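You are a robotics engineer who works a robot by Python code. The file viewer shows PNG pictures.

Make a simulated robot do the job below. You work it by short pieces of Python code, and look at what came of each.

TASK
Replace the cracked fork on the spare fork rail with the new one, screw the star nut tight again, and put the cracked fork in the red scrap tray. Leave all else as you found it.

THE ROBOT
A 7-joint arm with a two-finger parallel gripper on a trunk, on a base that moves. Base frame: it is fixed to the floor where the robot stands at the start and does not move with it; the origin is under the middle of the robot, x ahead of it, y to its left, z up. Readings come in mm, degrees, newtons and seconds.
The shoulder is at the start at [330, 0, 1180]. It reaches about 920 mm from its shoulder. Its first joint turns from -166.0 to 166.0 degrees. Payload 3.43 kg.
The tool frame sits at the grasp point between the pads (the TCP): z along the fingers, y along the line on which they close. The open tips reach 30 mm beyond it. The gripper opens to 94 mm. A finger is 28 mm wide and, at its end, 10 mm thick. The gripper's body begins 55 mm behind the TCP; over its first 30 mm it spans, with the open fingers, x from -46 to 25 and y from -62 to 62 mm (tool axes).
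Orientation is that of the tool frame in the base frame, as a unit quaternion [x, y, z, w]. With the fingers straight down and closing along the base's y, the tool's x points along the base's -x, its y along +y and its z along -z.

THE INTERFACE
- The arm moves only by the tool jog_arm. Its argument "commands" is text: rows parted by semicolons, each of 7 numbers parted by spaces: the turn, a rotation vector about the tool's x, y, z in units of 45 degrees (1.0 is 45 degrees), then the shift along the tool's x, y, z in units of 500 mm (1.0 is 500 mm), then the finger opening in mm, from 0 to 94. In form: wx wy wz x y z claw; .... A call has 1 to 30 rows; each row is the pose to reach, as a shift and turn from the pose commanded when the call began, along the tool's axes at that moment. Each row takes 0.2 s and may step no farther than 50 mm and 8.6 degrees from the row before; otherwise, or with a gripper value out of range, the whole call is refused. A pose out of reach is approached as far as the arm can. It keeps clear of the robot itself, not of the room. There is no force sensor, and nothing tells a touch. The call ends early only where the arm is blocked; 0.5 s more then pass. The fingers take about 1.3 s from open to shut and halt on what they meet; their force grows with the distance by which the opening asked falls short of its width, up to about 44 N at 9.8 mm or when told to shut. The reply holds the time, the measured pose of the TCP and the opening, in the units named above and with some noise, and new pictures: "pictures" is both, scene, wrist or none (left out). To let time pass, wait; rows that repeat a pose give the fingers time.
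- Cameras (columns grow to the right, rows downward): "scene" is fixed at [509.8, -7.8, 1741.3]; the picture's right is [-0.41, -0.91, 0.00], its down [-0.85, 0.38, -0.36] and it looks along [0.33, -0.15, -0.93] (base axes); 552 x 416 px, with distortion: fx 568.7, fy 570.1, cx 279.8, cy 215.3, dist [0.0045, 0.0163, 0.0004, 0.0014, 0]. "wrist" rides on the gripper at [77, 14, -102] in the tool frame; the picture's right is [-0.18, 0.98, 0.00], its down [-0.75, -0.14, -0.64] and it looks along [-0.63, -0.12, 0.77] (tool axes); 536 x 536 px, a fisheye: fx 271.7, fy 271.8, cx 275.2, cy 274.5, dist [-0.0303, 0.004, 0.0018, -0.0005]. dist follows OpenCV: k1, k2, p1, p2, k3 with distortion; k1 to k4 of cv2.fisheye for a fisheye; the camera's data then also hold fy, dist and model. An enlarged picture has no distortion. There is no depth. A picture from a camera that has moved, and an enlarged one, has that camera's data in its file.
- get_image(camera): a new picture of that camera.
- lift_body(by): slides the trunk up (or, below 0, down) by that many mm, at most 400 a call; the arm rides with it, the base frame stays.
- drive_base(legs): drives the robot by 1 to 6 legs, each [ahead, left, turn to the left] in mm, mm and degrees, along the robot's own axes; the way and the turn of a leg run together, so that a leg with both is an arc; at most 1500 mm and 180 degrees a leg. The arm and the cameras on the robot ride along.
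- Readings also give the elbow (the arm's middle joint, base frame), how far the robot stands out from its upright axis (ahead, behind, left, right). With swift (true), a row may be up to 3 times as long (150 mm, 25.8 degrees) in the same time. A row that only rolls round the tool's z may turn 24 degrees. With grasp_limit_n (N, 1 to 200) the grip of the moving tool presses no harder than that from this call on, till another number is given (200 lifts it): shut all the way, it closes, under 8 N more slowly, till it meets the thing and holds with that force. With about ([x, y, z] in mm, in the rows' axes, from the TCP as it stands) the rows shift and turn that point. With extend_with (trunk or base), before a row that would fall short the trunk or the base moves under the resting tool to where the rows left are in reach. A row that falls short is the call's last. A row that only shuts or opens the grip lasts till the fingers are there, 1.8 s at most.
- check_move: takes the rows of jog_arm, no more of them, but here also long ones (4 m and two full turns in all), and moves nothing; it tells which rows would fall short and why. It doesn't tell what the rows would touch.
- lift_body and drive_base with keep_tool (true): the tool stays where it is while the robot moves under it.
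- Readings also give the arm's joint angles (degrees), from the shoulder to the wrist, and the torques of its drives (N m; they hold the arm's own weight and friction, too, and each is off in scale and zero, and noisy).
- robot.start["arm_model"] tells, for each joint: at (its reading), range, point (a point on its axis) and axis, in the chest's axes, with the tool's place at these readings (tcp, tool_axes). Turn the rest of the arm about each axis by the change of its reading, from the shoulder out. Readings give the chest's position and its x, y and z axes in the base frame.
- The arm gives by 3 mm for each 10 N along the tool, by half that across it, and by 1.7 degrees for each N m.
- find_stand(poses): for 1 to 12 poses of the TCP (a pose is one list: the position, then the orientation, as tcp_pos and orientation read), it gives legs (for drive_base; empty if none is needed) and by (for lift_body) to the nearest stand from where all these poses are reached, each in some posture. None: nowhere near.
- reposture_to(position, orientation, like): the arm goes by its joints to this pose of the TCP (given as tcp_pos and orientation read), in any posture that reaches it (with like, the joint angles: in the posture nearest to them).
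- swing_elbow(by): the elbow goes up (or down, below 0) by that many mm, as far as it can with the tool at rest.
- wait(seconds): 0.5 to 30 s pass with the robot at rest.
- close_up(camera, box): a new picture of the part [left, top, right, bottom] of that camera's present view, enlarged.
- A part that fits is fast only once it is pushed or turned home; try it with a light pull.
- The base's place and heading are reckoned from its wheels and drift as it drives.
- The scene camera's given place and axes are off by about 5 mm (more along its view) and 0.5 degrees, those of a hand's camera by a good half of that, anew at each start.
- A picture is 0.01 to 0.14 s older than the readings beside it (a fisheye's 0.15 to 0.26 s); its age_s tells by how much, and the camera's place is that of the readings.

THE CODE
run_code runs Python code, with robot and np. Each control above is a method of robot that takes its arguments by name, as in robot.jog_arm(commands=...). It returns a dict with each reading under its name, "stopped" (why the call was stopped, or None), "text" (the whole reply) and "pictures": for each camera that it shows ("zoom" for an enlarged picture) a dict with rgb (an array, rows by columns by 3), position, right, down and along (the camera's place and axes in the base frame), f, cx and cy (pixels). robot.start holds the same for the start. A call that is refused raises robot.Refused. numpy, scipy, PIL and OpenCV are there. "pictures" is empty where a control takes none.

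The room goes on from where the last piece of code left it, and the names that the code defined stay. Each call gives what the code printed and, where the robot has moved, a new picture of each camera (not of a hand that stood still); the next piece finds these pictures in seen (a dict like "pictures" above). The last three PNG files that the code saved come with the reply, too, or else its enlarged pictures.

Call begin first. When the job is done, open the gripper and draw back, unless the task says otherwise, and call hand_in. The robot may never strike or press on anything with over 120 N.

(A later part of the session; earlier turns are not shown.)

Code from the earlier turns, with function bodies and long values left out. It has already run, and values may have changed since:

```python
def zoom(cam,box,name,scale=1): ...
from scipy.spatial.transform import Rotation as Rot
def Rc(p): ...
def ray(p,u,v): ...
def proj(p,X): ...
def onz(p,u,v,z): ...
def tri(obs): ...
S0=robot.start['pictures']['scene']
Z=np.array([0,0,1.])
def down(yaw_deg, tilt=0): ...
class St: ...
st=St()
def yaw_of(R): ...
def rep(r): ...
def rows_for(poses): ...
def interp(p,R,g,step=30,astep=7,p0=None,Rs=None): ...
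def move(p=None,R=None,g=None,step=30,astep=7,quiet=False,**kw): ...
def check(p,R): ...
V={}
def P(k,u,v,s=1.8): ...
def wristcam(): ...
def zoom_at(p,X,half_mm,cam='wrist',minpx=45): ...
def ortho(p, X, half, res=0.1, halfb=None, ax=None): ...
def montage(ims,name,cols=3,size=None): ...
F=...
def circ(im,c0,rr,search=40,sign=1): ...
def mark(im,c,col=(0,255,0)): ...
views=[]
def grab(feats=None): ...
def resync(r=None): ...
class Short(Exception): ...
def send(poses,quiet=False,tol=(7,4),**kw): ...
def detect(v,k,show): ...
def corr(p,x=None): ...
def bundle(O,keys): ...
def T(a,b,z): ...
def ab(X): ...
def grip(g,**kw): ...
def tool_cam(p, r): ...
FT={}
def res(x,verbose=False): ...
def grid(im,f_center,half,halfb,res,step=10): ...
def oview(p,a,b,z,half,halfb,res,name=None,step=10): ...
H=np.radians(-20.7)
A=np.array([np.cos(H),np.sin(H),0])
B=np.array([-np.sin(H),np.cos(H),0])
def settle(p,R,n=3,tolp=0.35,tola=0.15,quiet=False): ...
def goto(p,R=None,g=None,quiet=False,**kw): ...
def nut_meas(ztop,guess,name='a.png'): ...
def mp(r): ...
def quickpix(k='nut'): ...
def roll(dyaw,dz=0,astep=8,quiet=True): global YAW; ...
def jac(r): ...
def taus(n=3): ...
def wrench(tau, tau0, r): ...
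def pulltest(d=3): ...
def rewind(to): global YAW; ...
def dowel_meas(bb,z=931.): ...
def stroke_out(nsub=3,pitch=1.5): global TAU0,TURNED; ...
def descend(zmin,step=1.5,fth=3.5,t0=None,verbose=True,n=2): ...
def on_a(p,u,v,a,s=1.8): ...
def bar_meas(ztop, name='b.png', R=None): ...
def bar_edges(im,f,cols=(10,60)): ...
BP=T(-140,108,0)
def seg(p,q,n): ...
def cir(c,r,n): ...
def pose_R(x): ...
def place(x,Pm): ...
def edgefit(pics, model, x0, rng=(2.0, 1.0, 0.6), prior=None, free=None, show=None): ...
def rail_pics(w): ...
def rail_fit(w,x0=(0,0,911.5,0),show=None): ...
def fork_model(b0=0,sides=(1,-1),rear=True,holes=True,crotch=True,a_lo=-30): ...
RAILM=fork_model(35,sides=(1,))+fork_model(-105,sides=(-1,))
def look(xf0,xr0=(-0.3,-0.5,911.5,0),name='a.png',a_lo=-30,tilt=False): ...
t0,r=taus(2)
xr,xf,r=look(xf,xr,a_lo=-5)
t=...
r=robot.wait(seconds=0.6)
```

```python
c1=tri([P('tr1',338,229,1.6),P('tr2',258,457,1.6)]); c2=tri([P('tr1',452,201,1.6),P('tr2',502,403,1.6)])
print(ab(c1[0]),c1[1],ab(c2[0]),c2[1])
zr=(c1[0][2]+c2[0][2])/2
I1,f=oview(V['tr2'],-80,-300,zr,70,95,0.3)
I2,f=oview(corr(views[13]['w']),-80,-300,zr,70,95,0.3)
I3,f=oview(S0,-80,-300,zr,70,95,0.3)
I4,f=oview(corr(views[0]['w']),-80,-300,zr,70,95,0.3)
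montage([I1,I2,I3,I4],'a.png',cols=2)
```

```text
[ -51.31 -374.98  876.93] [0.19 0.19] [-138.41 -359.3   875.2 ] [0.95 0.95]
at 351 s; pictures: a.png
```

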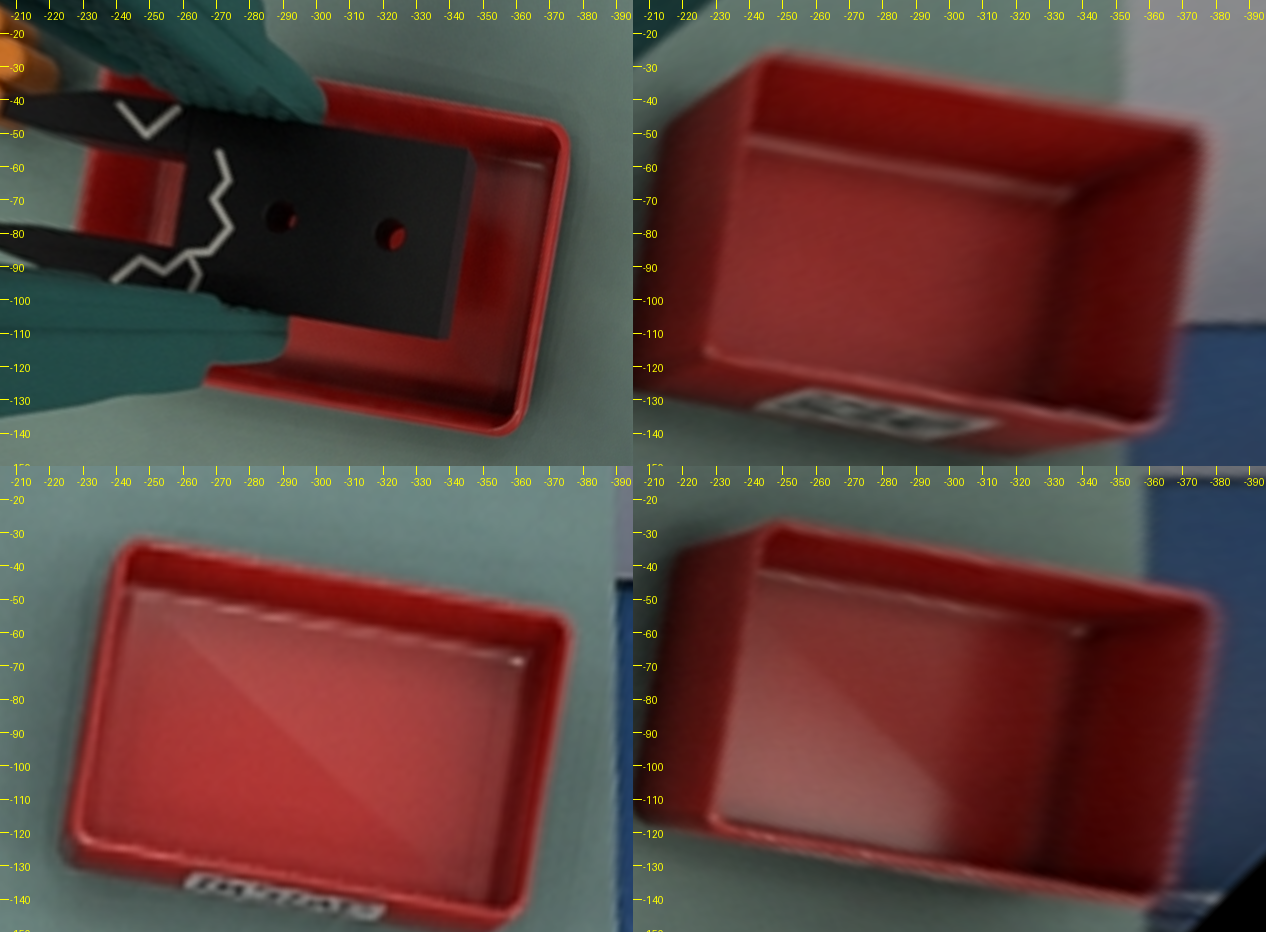

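```python
move(T(-82,-298.5,920),step=10,quiet=True); t0,r=taus(2); rep(r)
move(T(-82,-298.5,904),step=6,quiet=True); t,r=taus(2); print(mp(r),wrench(t,t0,r))
move(T(-82,-298.5,893),step=4,quiet=True); t,r=taus(2); print(mp(r),wrench(t,t0,r))
hit,r,t0=descend(880,fth=3,t0=t)
print(hit)
zoom('wrist',[150,60,410,330],'a.png',1.6);
```

```text
t353.4 tcp [ 692.6 -303.   920.9] err [-3.52 -0.23  0.9 ] rot err [-0.14 -0.21 -0.3 ] yaw 60.0 g 41.3 stop: None
   q [92.3, 76.6, -95.9, 118.8, 75.2, -91.1, -32.9] tau [0.38, 19.07, 12.96, 2.3, -1.41, -0.14, 0.02]
[ -84.56 -297.15  904.5 ] [-0.6   0.15  0.56  0.02 -0.08  0.01]
[ -85.   -299.67  893.6 ] [ 0.38 -0.24  0.62  0.07  0.14 -0.  ]
cmd z 891.5 tcp [ -84.64 -298.36  892.  ] W [ 1.35 -0.53 -0.03  0.11  0.29 -0.  ]
cmd z 890.0 tcp [ -84.07 -299.31  891.3 ] W [ 0.35 -0.36 -0.13  0.09  0.09  0.01]
cmd z 888.5 tcp [ -84.42 -298.38  889.1 ] W [0.24 0.06 0.22 0.01 0.06 0.  ]
cmd z 887.0 tcp [ -84.01 -299.18  888.1 ] W [ 0.67 -0.31 -0.05  0.06  0.17 -0.02]
cmd z 885.5 tcp [ -83.88 -299.24  887.7 ] W [-0.11 -0.16  2.02  0.05  0.13 -0.  ]
cmd z 884.0 tcp [ -83.73 -299.08  887.7 ] W [ 0.33 -1.3   7.42 -0.1   0.38  0.01]
True
at 366 s; pictures: scene, wrist, a.png
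```

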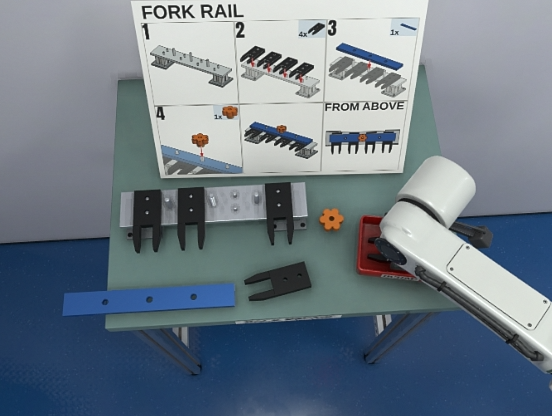

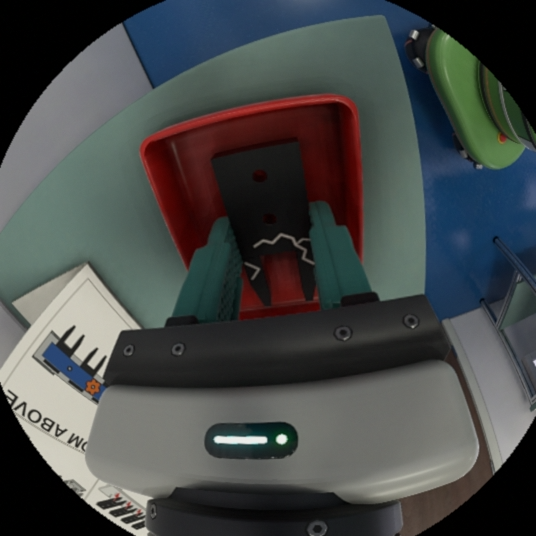

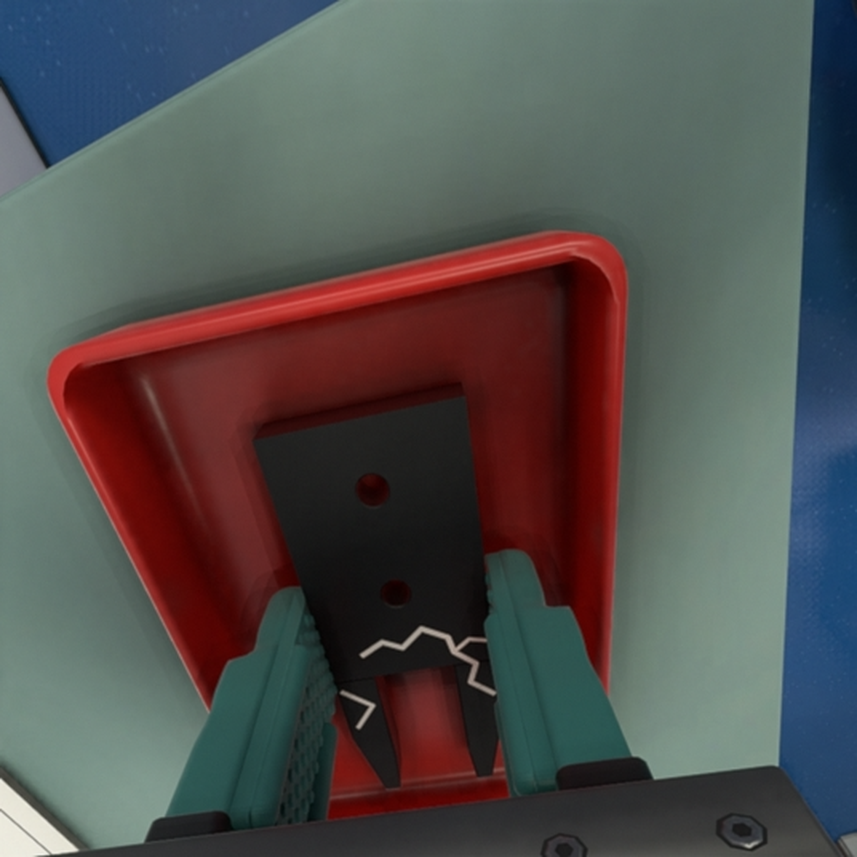

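```python
move(st.p+Z*2.0,quiet=True); r=grip(47)
move(st.p+Z*15,step=4,quiet=True); move(T(-82,-298.5,990),step=15,quiet=True)
cam=corr(FT[50][0]); 
def on_x(u,v,xx=14):
    o,d=ray(cam,(u+.5)/2-.5,(v+.5)/2-.5); X=o+d*(xx-o[0])/d[0]; return X
for uv in [(745,385),(785,475),(832,480),(885,597),(955,738),(985,745),(998,775)]:
    X=on_x(*uv); print(uv,'thick %.1f'%(X[1]-25.1),'above tip %.1f'%(30-X[2]))
for uv in [(245,465),(205,572),(162,586),(120,680),(43,853),(15,868)]:
    X=on_x(*uv); print(uv,'thick %.1f'%(-X[1]-25.1),'above tip %.1f'%(30-X[2]))
NF0=np.r_[ab((F['h1']+F['h2'])/2)[:2],861.5,-77.9]; print(NF0)
gp=place(NF0,[-24,0,0]); print(ab(gp))
move([gp[0],gp[1],960],down(81.6),g=50,step=20,quiet=True); r=robot.wait(seconds=0.6); rep(r)
w=corr(wristcam()); show=[]
zp=corr(zoom_at(w,place(NF0,[-5,0,0]),36))
xf,i2=edgefit([zp],fork_model(),NF0,rng=(3,2,1,.6),show=show); print(xf,i2); show[0].save('a.png')
oview(corr(zoom('wrist',[110,80,400,330],'b.png')),-105,-95,911.5,50,70,0.15,'b.png');
```

```text
t368.4 tcp [ 694.1 -303.1  886.1] err [-2.02 -0.33  0.1 ] rot err [-0.14 -0.21 -0.3 ] yaw 60.0 g 47.3 stop: None
   q [92.1, 74.8, -99.5, 116.8, 71.9, -88.5, -33.7] tau [0.48, 18.87, 12.65, 2.33, -1.42, -0.13, 0.01]
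(745, 385) thick 9.4 above tip 3.7
(785, 475) thick 9.8 above tip 27.7
(832, 480) thick 14.4 above tip 30.4
(885, 597) thick 14.2 above tip 52.6
(955, 738) thick 14.5 above tip 72.2
(985, 745) thick 16.4 above tip 73.4
(998, 775) thick 16.2 above tip 76.7
(245, 465) thick 10.0 above tip 1.4
(205, 572) thick 9.7 above tip 28.1
(162, 586) thick 14.8 above tip 29.7
(120, 680) thick 14.9 above tip 47.3
(43, 853) thick 15.0 above tip 71.4
(15, 868) thick 17.2 above tip 72.8
[-118.96 -120.39  861.5   -77.9 ]
[-123.99  -96.93  861.5 ]
t374.6 tcp [726.9 -98.6 959.7] err [-1.19  0.77 -0.3 ] rot err [-0.19 -0.31 -0.36] yaw 81.2 g 50.3 stop: None
   q [72.1, 79.1, -93.9, 133.0, 79.0, -94.6, -20.3] tau [0.3, 17.2, 12.04, 1.82, -1.43, -0.15, -0.03]
[-119.38 -121.14  862.23  -77.98] n 72/78 med 0.04 in 0.72
at 375 s; pictures: scene, wrist, a.png, b.png
```

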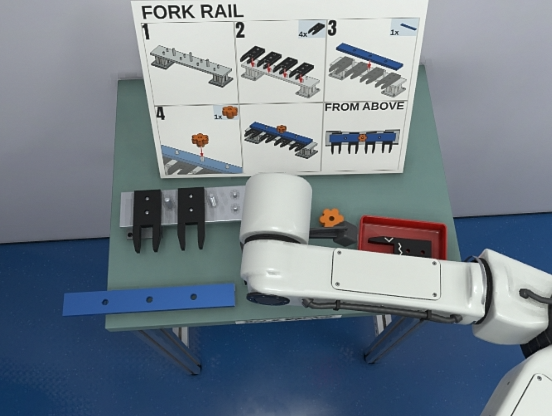

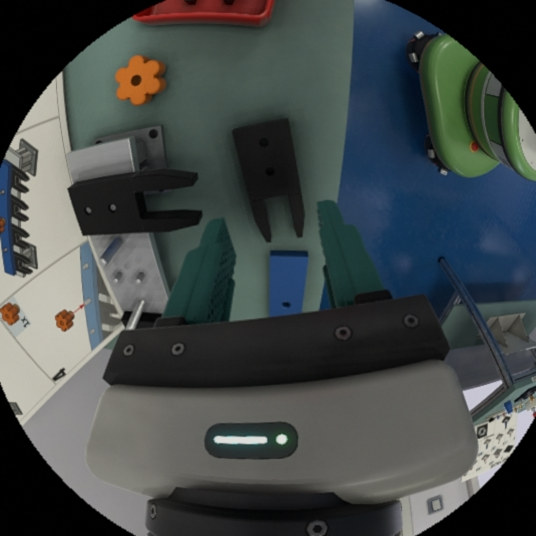

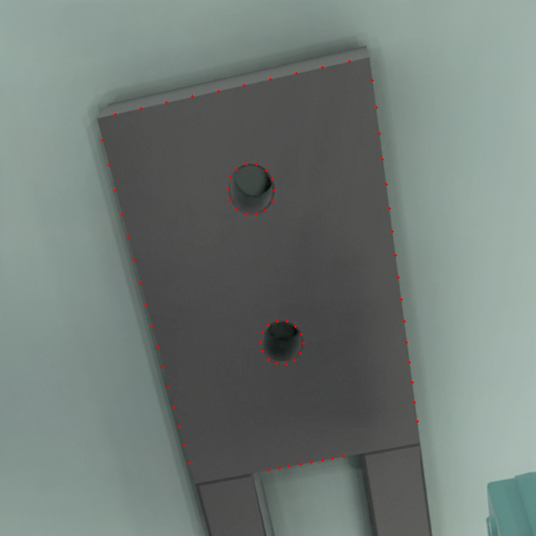

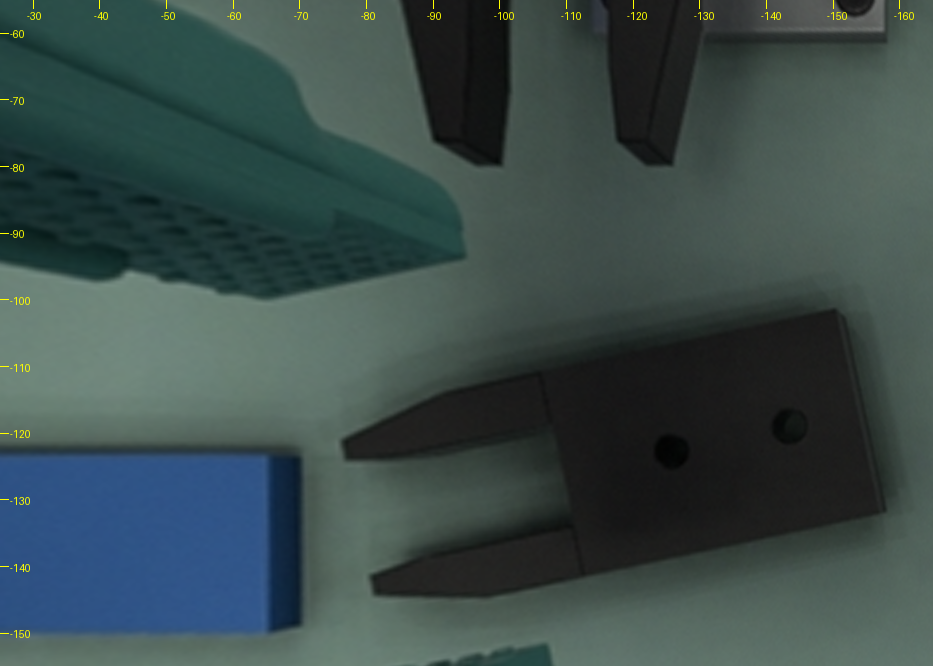

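```python
def fork_in_tool(xf,r):
    Rt=Rot.from_quat(r['orientation']); return Rt.inv().apply(T(*xf[:3])-np.array(r['tcp_pos'])),((np.degrees(H)+xf[3]-yaw_of(Rt))%360-180)
def look1(xf0,name='a.png',a_lo=-30):
    r=robot.wait(seconds=0.6); st.last=r; w=corr(wristcam()); show=[]
    zp=corr(zoom_at(w,place(xf0,[-5,0,0]),36))
    xf,i2=edgefit([zp],fork_model(a_lo=a_lo),xf0,rng=(3,2,1,.6),show=show); show[0].save(name)
    print('tcp',mp(r),'| fork',xf,i2,'| in tool',fork_in_tool(xf,r)); return xf,r
gp=place(xf,[-24,0,0]); t0,r=taus(2)
move([gp[0],gp[1],925],step=8,quiet=True); t,r=taus(1); print(wrench(t,t0,r)); xf,r=look1(xf)
move([gp[0],gp[1],900],step=6,quiet=True); t,r=taus(1); print(wrench(t,t0,r)); xf,r=look1(xf)
zoom('wrist',[130,110,380,330],'b.png',1.6);
```

```text
[ 2.24  0.35 -0.26 -0.04  0.38 -0.01]
tcp [-125.87  -98.42  925.8 ] | fork [-118.8  -120.86  862.45  -78.06] n 69/78 med 0.03 in 0.74 | in tool (array([23.26, -1.91, 63.42]), np.float64(0.0038047477025315857))
[ 4.17  1.05  0.78 -0.23  0.8  -0.01]
tcp [-126.12  -97.77  898.9 ] | fork [-118.52 -122.08  862.96  -77.87] n 74/78 med 0.02 in 0.77 | in tool (array([25.27, -2.2 , 36.02]), np.float64(0.19542631048565795))
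at 381 s; pictures: scene, wrist, a.png, b.png
```

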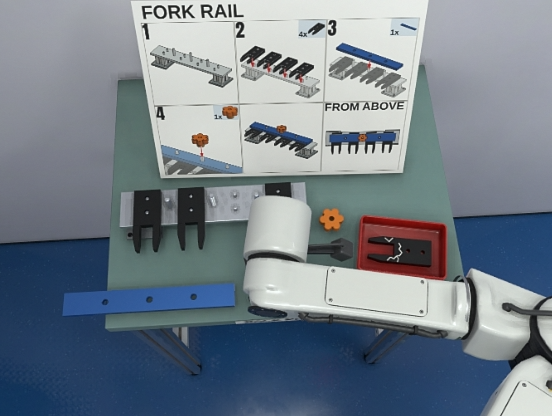

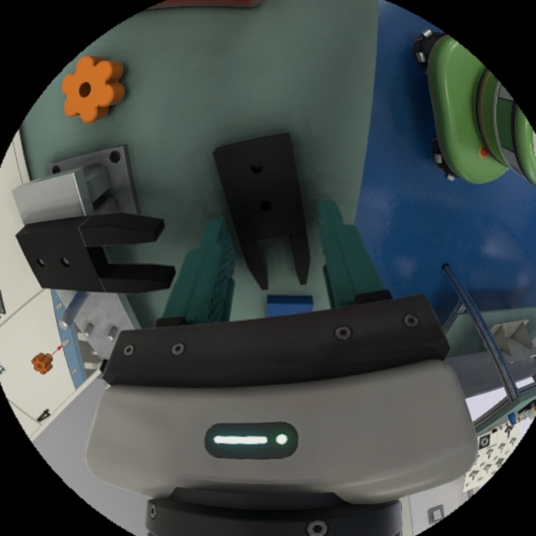

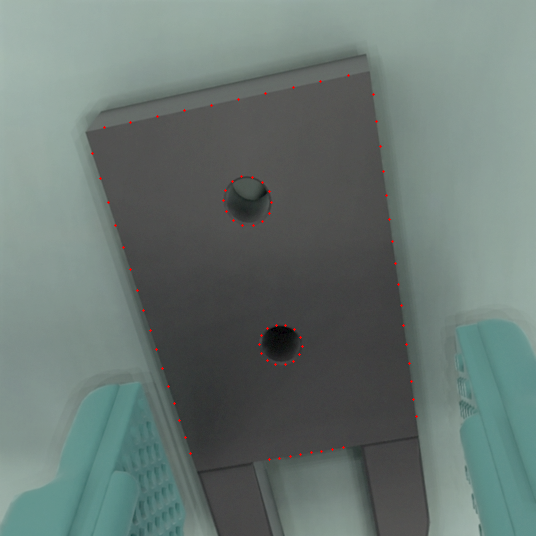

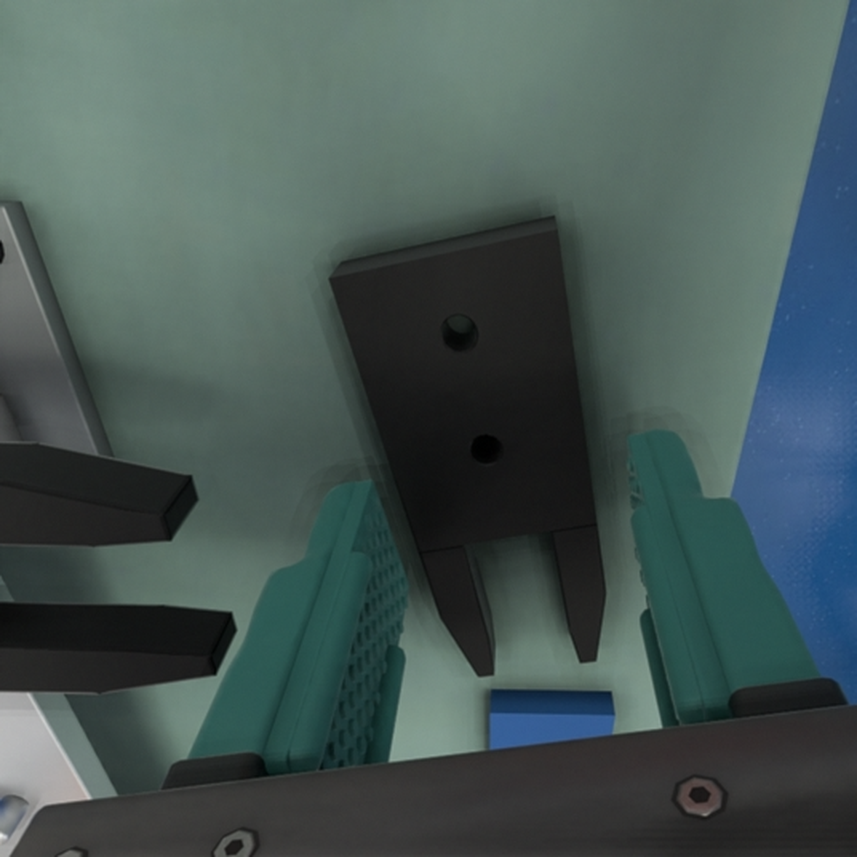

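```python
move(st.p+st.R.apply([0.6,-1.6,0]),quiet=True); t0,r=taus(2); xf,r=look1(xf)
move(st.p-Z*9,step=4,quiet=True); t,r=taus(1); print(wrench(t,t0,r)); xf,r=look1(xf)
dz=fork_in_tool(xf,r)[0][2]-20.8
move(st.p-Z*dz,step=3,quiet=True); t,r=taus(2); print(wrench(t,t0,r)); xf,r=look1(xf)
r=grip(0); xf,r=look1(xf,a_lo=-5); t,r=taus(1); print(wrench(t,t0,r))
move(st.p+Z*10,step=4,quiet=True); xf[2]+=10; xf,r=look1(xf,a_lo=-5)
```

```text
tcp [-125.35  -98.97  899.4 ] | fork [-118.23 -120.09  861.81  -78.01] n 73/78 med 0.03 in 0.81 | in tool (array([22.14, -2.44, 37.6 ]), np.float64(0.21345500227312186))
[ 0.76  0.45 -0.63 -0.1   0.1  -0.02]
tcp [-125.85  -99.06  892.5 ] | fork [-117.61 -122.41  865.53  -77.99] n 53/78 med 0.05 in 0.62 | in tool (array([24.48, -3.14, 27.05]), np.float64(0.23170385991545572))
[ 0.39 -0.04 -0.95 -0.01  0.03  0.02]
tcp [-121.83  -97.54  885.3 ] | fork [-118.53 -124.62  868.21  -77.55] n 62/78 med 0.15 in 0.53 | in tool (array([27.15,  2.4 , 17.14]), np.float64(0.6671966472029851))
t389.2 tcp [ 729.7 -100.5  885.3] err [0.74 0.25 0.55] rot err [-0.19 -0.31 -0.52] yaw 81.1 g 41.6 stop: None
   q [72.9, 73.0, -103.6, 129.0, 68.1, -90.5, -23.1] tau [0.6, 16.93, 11.97, 2.77, -1.43, -0.09, -0.03]
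tcp [-122.08  -97.42  885.3 ] | fork [-119.29 -121.17  863.22  -78.54] n 76/78 med 0.03 in 0.79 | in tool (array([23.77,  2.25, 22.12]), np.float64(-0.3204146973960462))
[ 1.3  -0.04 -1.3   0.04  0.19 -0.02]
tcp [-123.26  -98.83  894.9 ] | fork [-118.1  -121.35  872.61  -78.57] n 74/78 med 0.02 in 0.78 | in tool (array([23.05, -0.33, 22.34]), np.float64(-0.3456871600780005))
at 392 s; pictures: scene, wrist, a.png
```

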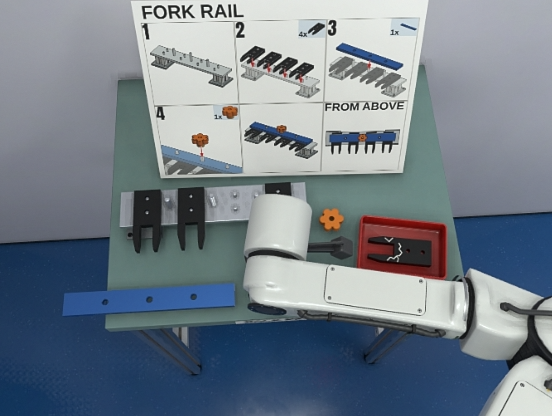

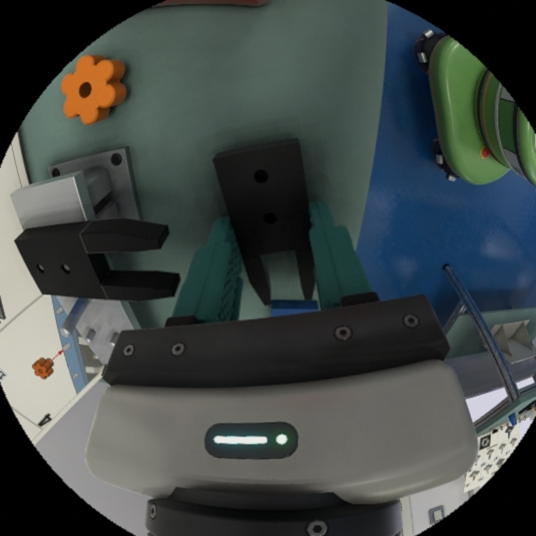

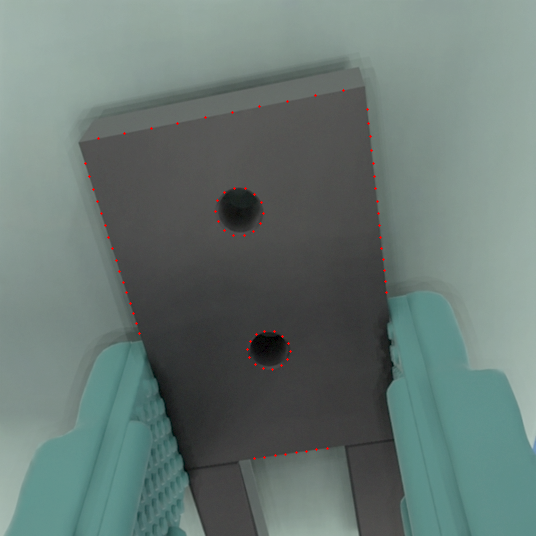

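```python
move(st.p+Z*25-A*3,step=8,quiet=True); move([st.p[0],st.p[1],1000],step=15,quiet=True)
move(T(-22,-35,1000),down(159.7),step=15,astep=6,quiet=True)
# first look at the bare pins from a little further forward
move(T(-22,-35,965),step=8,quiet=True)
def held_guess(r,ft=(23.05,-0.3,22.3)):
    Rt=Rot.from_quat(r['orientation']); X=np.array(r['tcp_pos'])+Rt.apply(ft); return np.r_[ab(X),(yaw_of(Rt)+180-np.degrees(H)+180)%360-180-0.3]
def look2(xr0=(0,0,912.5,0),name='a.png'):
    r=robot.wait(seconds=0.6); xr,xf,r=look(held_guess(r),xr0,a_lo=-5,name=name)
    d=np.array([xf[0]-xr[0],xf[1]-xr[1]+35,xf[2]-xr[2],xf[3]-xr[3]]); print('   fork - slot (a,b,z,yaw)',d,'in tool',fork_in_tool(xf,r)); return d,xr,xf,r
d,xr,xf,r=look2()
zoom('wrist',[170,100,380,310],'b.png',1.6);
```

```text
tcp [-24.34 -36.11 964.7 ] cmd [-22. -35. 965.] | rail [  0.14  -0.2  912.69   0.02] n 111/124 med 0.03 in 0.84 | fork [ -0.42 -35.94 942.51  -0.41] n 78/78 med 0.04 in 0.72
   fork - slot (a,b,z,yaw) [-0.56 -0.73 29.82 -0.43] in tool (array([23.78, -0.25, 22.35]), np.float64(-0.37939433764171326))
at 401 s; pictures: scene, wrist, a.png, b.png
```

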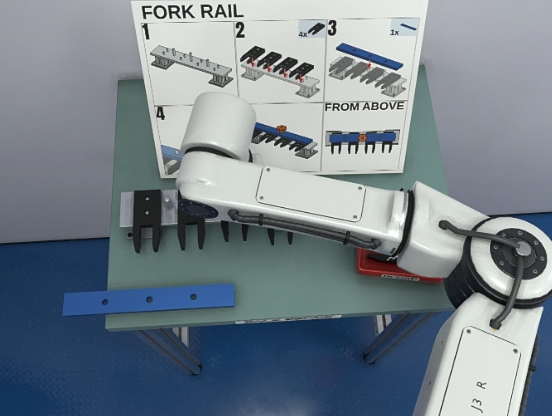

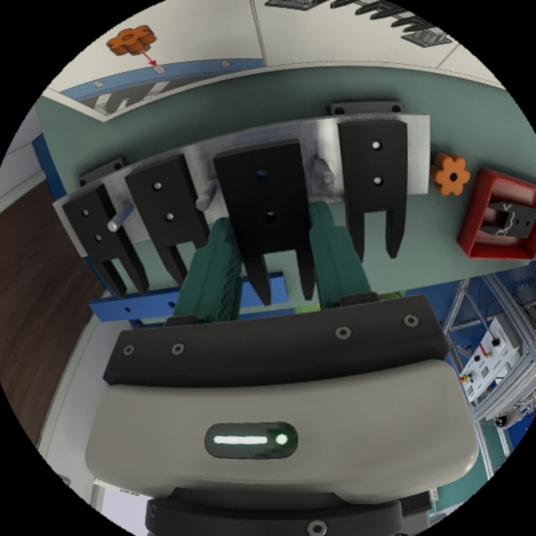

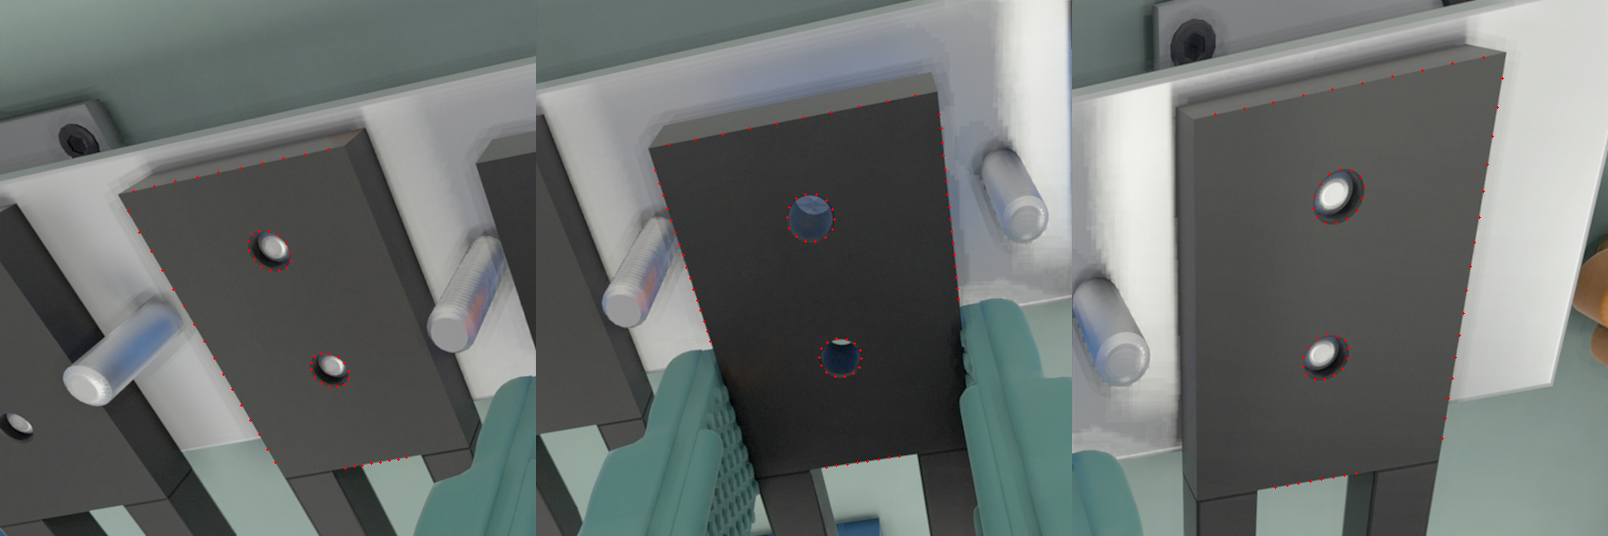

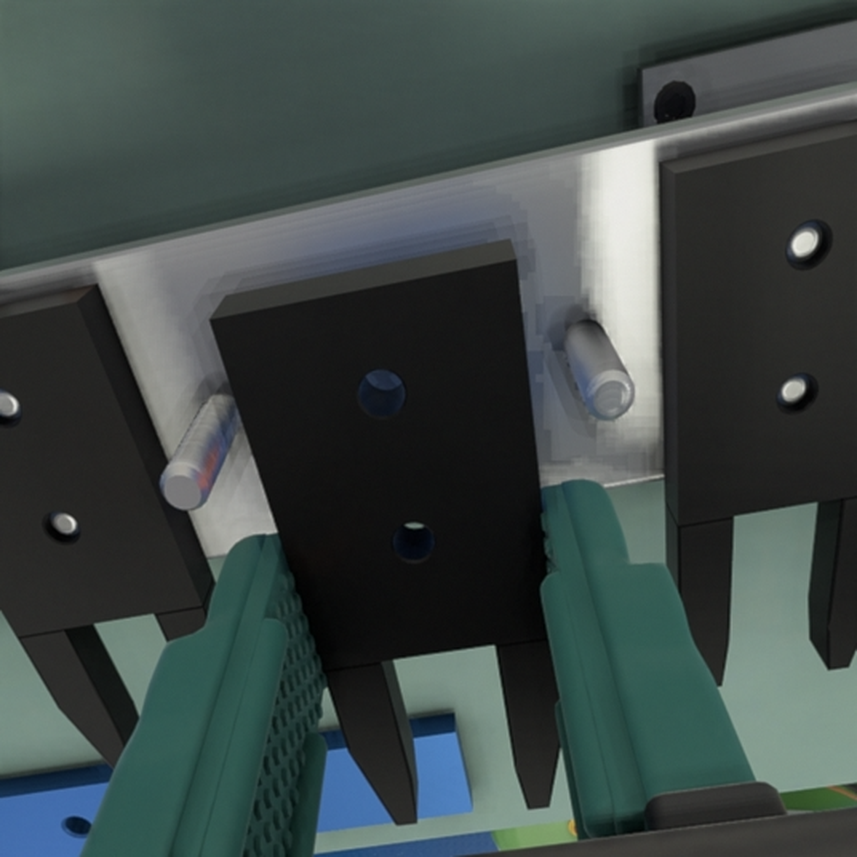

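```python
def trim(d,dz=0,gain=0.8):
    move(st.p-gain*(A*d[0]+B*d[1])+Z*dz,Rot.from_euler('z',-gain*d[3],degrees=True)*st.R,quiet=True,step=4)
trim(d,dz=-(d[2]-14.5)); d,xr,xf,r=look2(xr)
for i in range(6):
    if np.hypot(d[0],d[1])<0.45 and abs(d[3])<0.3: break
    trim(d,dz=-(d[2]-13.5)*0.5,gain=0.6); d,xr,xf,r=look2(xr)
zoom('wrist',[170,100,380,310],'b.png',1.6);
```

```text
tcp [-22.91 -34.82 950.1 ] cmd [-21.55 -34.41 949.68] | rail [  0.41  -0.65 912.33  -0.17] n 108/124 med 0.03 in 0.81 | fork [  0.3  -35.23 927.78  -0.11] n 77/78 med 0.05 in 0.71
   fork - slot (a,b,z,yaw) [-0.11  0.43 15.45  0.06] in tool (array([23.01,  0.62, 22.52]), np.float64(-0.7731631066600357))
at 403 s; pictures: scene, wrist, a.png, b.png
```

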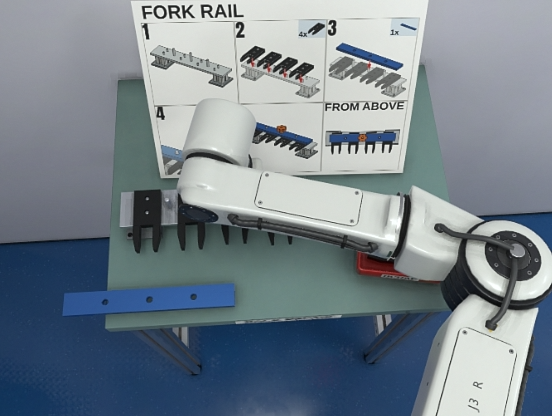

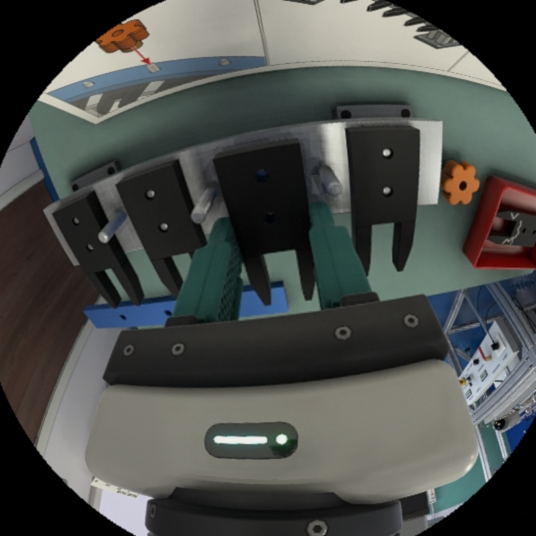

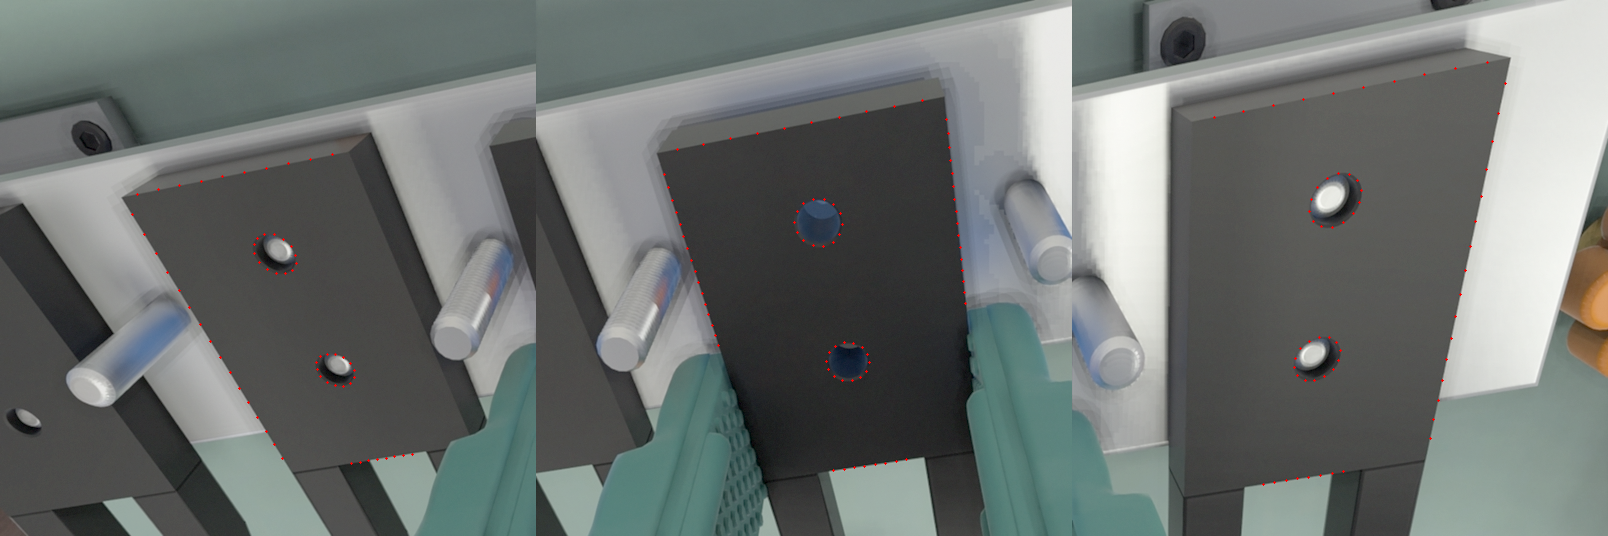

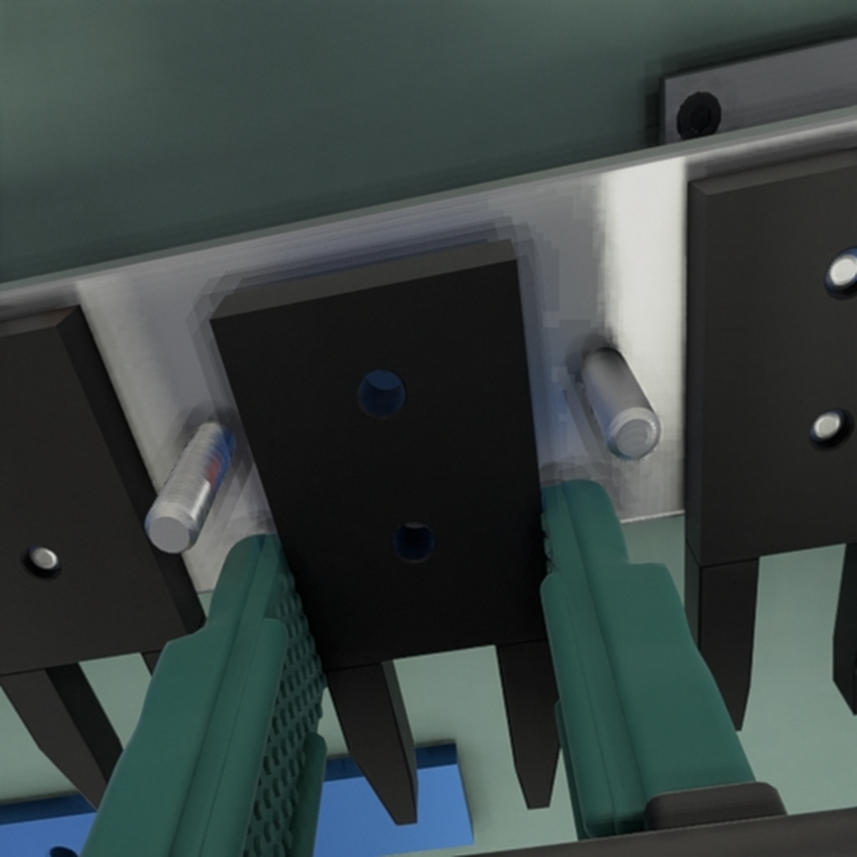

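```python
t0,r=taus(3)
for i in range(11):
    g=0.4 if d[2]>10.5 else 0.0
    trim(d,dz=-2.0,gain=g); t,r=taus(1); W=wrench(t,t0,r); d,xr,xf,r=look2(xr); print('   W',W)
    if W[2]>6: break
zoom('wrist',[170,100,380,310],'b.png',1.6);
```

```text
tcp [-22.87 -34.92 948.5 ] cmd [-21.51 -34.58 947.68] | rail [  0.1   -0.81 912.65   0.01] n 111/124 med 0.04 in 0.80 | fork [  0.42 -35.59 926.     0.07] n 76/78 med 0.06 in 0.71
   fork - slot (a,b,z,yaw) [ 0.32  0.22 13.35  0.06] in tool (array([23.09,  0.88, 22.7 ]), np.float64(-0.5951196520917108))
   W [-1.05 -0.15  0.31  0.04 -0.21 -0.04]
tcp [-22.74 -35.83 947.2 ] cmd [-21.63 -34.67 945.68] | rail [  0.32  -0.44 912.07   0.07] n 111/124 med 0.03 in 0.80 | fork [  0.81 -36.14 923.89   0.12] n 77/78 med 0.06 in 0.73
   fork - slot (a,b,z,yaw) [ 0.49 -0.69 11.82  0.06] in tool (array([23.34,  0.52, 23.51]), np.float64(-0.5420269978395709))
   W [-0.72 -0.58  0.27  0.13 -0.14 -0.01]
tcp [-23.  -34.  943.2] cmd [-21.83 -34.4  943.68] | rail [  0.14  -0.59 912.97   0.11] n 108/124 med 0.03 in 0.81 | fork [  0.93 -35.19 922.14   0.2 ] n 78/78 med 0.04 in 0.76
   fork - slot (a,b,z,yaw) [0.79 0.4  9.17 0.08] in tool (array([23.73,  1.41, 21.26]), np.float64(-0.46788756170201395))
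   W [ 0.32 -0.17 -0.59  0.02 -0.02 -0.01]
tcp [-22.96 -33.56 942.9 ] cmd [-21.83 -34.4  941.68] | rail [  0.17  -0.59 913.01   0.1 ] n 110/124 med 0.02 in 0.83 | fork [  1.02 -34.75 921.76   0.15] n 78/78 med 0.06 in 0.72
   fork - slot (a,b,z,yaw) [0.85 0.84 8.76 0.05] in tool (array([23.78,  1.37, 21.34]), np.float64(-0.39930011612779026))
   W [-0.73 -0.81  3.94 -0.08  0.15 -0.03]
tcp [-23.26 -34.74 939.8 ] cmd [-21.83 -34.4  939.68] | rail [  0.34  -1.25 912.86  -0.04] n 107/124 med 0.04 in 0.84 | fork [  0.48 -35.79 917.67  -0.03] n 78/78 med 0.04 in 0.73
   fork - slot (a,b,z,yaw) [0.15 0.46 4.82 0.01] in tool (array([23.63,  1.21, 22.24]), np.float64(-0.5810004715447405))
   W [-1.08 -0.86  0.82 -0.01  0.11 -0.04]
tcp [-24.86 -35.03 939.  ] cmd [-21.83 -34.4  937.68] | rail [  0.12   0.17 912.3    0.07] n 106/124 med 0.05 in 0.82 | fork [  0.35 -34.49 915.25   0.13] n 77/78 med 0.05 in 0.73
   fork - slot (a,b,z,yaw) [0.22 0.34 2.96 0.05] in tool (array([25.1 , -0.43, 23.86]), np.float64(-0.2924611473565619))
   W [-0.05 -0.13  0.89 -0.04  0.27 -0.02]
tcp [-22.81 -34.79 935.5 ] cmd [-21.83 -34.4  935.68] | rail [  0.82   0.27 912.63   0.01] n 108/124 med 0.03 in 0.81 | fork [  1.02 -34.37 913.67   0.11] n 76/78 med 0.04 in 0.78
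   fork - slot (a,b,z,yaw) [0.21 0.36 1.04 0.1 ] in tool (array([23.7 , -0.25, 21.98]), np.float64(-0.44667682527634156))
   W [-0.49 -0.42  1.12  0.04  0.2  -0.04]
tcp [-23.32 -33.16 933.7 ] cmd [-21.83 -34.4  933.68] | rail [ -0.03  -0.32 912.05  -0.08] n 114/124 med 0.03 in 0.82 | fork [  0.13 -34.95 912.06  -0.02] n 68/78 med 0.05 in 0.81
   fork - slot (a,b,z,yaw) [0.16 0.38 0.01 0.06] in tool (array([23.34,  1.97, 21.74]), np.float64(-0.5473856932030685))
   W [-0.68 -0.76  1.98  0.14  0.11 -0.02]
tcp [-23.29 -33.25 933.6 ] cmd [-21.83 -34.4  931.68] | rail [  0.59  -0.68 912.39   0.05] n 106/124 med 0.03 in 0.85 | fork [  0.84 -35.31 912.31   0.12] n 68/78 med 0.04 in 0.81
   fork - slot (a,b,z,yaw) [ 0.25  0.38 -0.08  0.06] in tool (array([23.93,  2.27, 21.49]), np.float64(-0.434826468645781))
   W [-1.37 -0.7   7.16  0.02  0.17 -0.04]
at 425 s; pictures: scene, wrist, a.png, b.png
```

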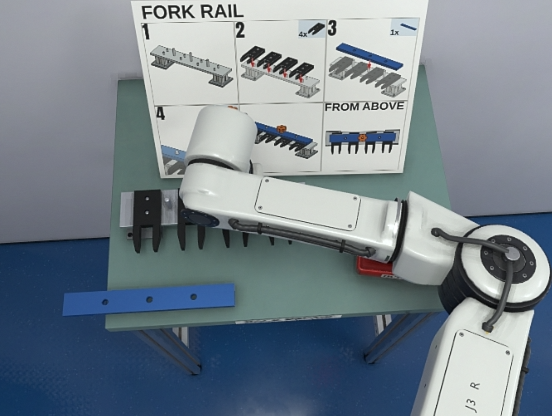

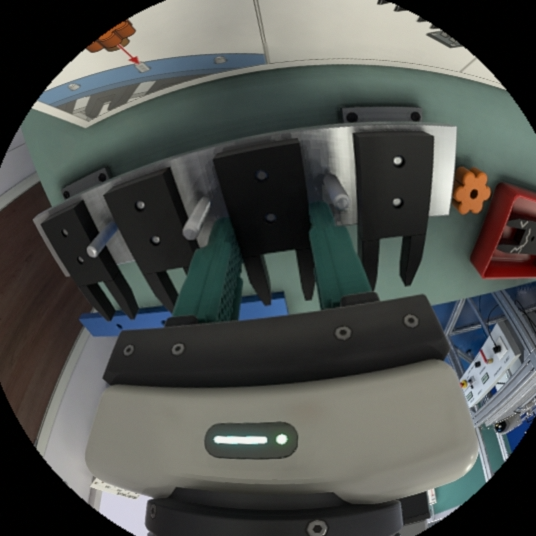

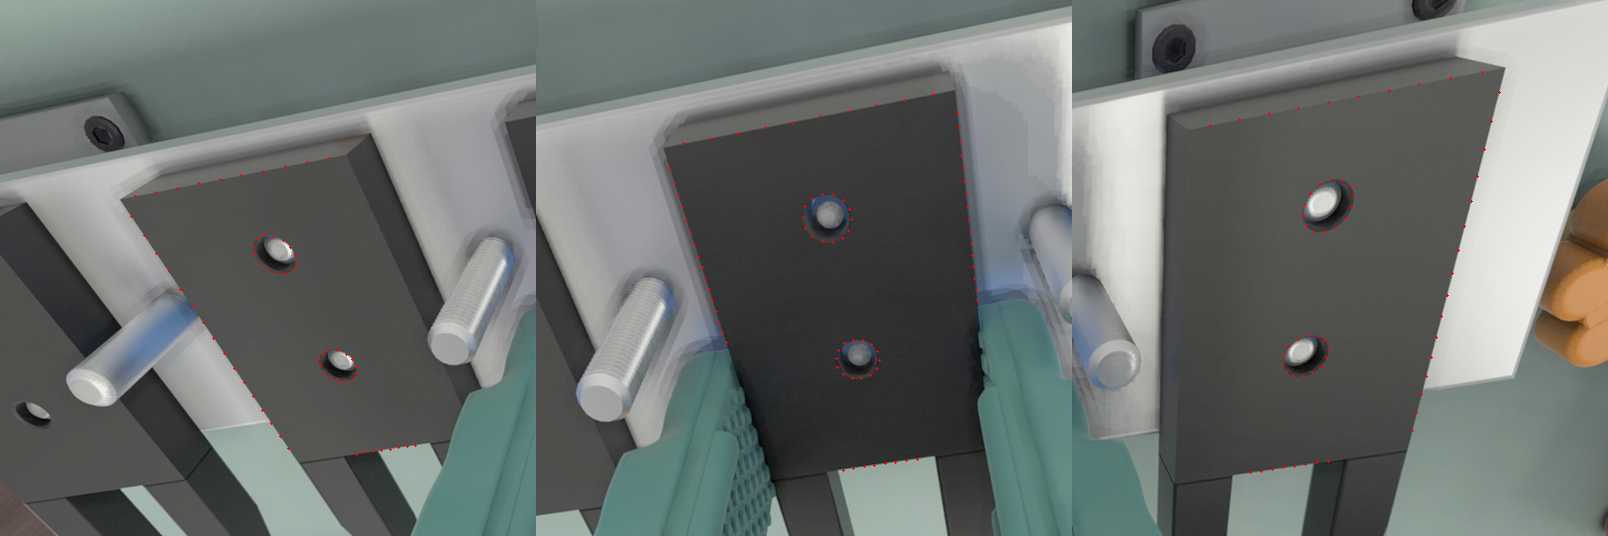

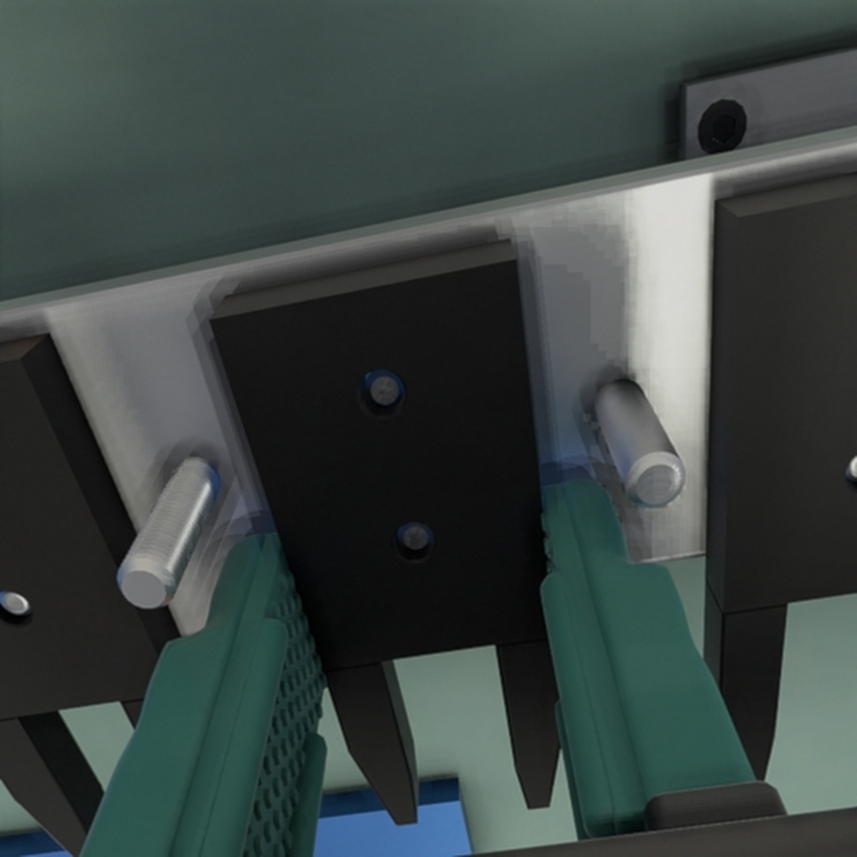

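```python
move(st.p+Z*1.7,quiet=True); r=grip(51)
move(st.p+Z*15,step=4,quiet=True); move(st.p+Z*25,step=10,quiet=True)
xr,xf,r=look((0.5,-35,912,0),(0.3,0,912,0)); print(xf-xr)
move(T(-24,-35,1000),step=15,quiet=True)
move(BP+Z*1000,down(69.6),g=52,step=20,astep=7,quiet=True)
move(BP+Z*915,step=15,quiet=True); r=robot.wait(seconds=0.6); rep(r); print(r['elbow'])
def bar_model(lo=-110,hi=-25,holes=(-70,0)):
    m=seg((18,lo,0),(18,hi,0),24)+seg((-18,lo,0),(-18,hi,0),24)
    for hb in holes: m+=cir((0,hb,0),5.3,20)
    return m
def bar_fit(w,x0,show=None,holes=(-70,0),**kw):
    pics=[corr(zoom_at(w,place(x0,[0,bb,0]),30)) for bb in (-85,-22)]
    return edgefit(pics,bar_model(holes=holes),x0,rng=(3,2,1,.6),show=show,**kw)
show=[]; w=corr(wristcam()); xb,info=bar_fit(w,(-140.5,109,860.5,0),show); print(xb,info,xb[:3]-mp(r)); montage(show,'b.png')
```

```text
t426.5 tcp [845.  -75.4 933.3] err [-0.76  1.58 -0.08] rot err [-0.17 -0.32 -0.12] yaw 159.9 g 51.1 stop: None
   q [55.8, 79.4, -93.9, 108.8, 78.5, -89.7, -106.4] tau [0.63, 21.19, 13.2, 1.54, -1.44, -0.1, 0.02]
tcp [-22.95 -36.12 973.4 ] cmd [-21.83 -34.4  973.38] | rail [  0.02  -0.09 913.36   0.07] n 111/124 med 0.04 in 0.82 | fork [  0.27 -34.78 913.04   0.12] n 69/78 med 0.04 in 0.80
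[  0.25 -34.69  -0.32   0.05]
t435.3 tcp [786.4  97.2 914.3] err [ 0.85 -0.79 -0.7 ] rot err [-0.09 -0.07 -0.22] yaw 69.4 g 51.1 stop: None
   q [41.0, 76.0, -96.5, 119.7, 74.5, -91.4, 10.0] tau [0.71, 19.06, 12.58, 2.09, -1.42, -0.1, -0.01]
[624.1, -208.2, 1121.4]
[-141.87  108.37  860.89    0.08] n 77/88 med 0.04 in 0.94 [ -2.94   0.81 -53.41]
at 435 s; pictures: scene, wrist, a.png, b.png
```

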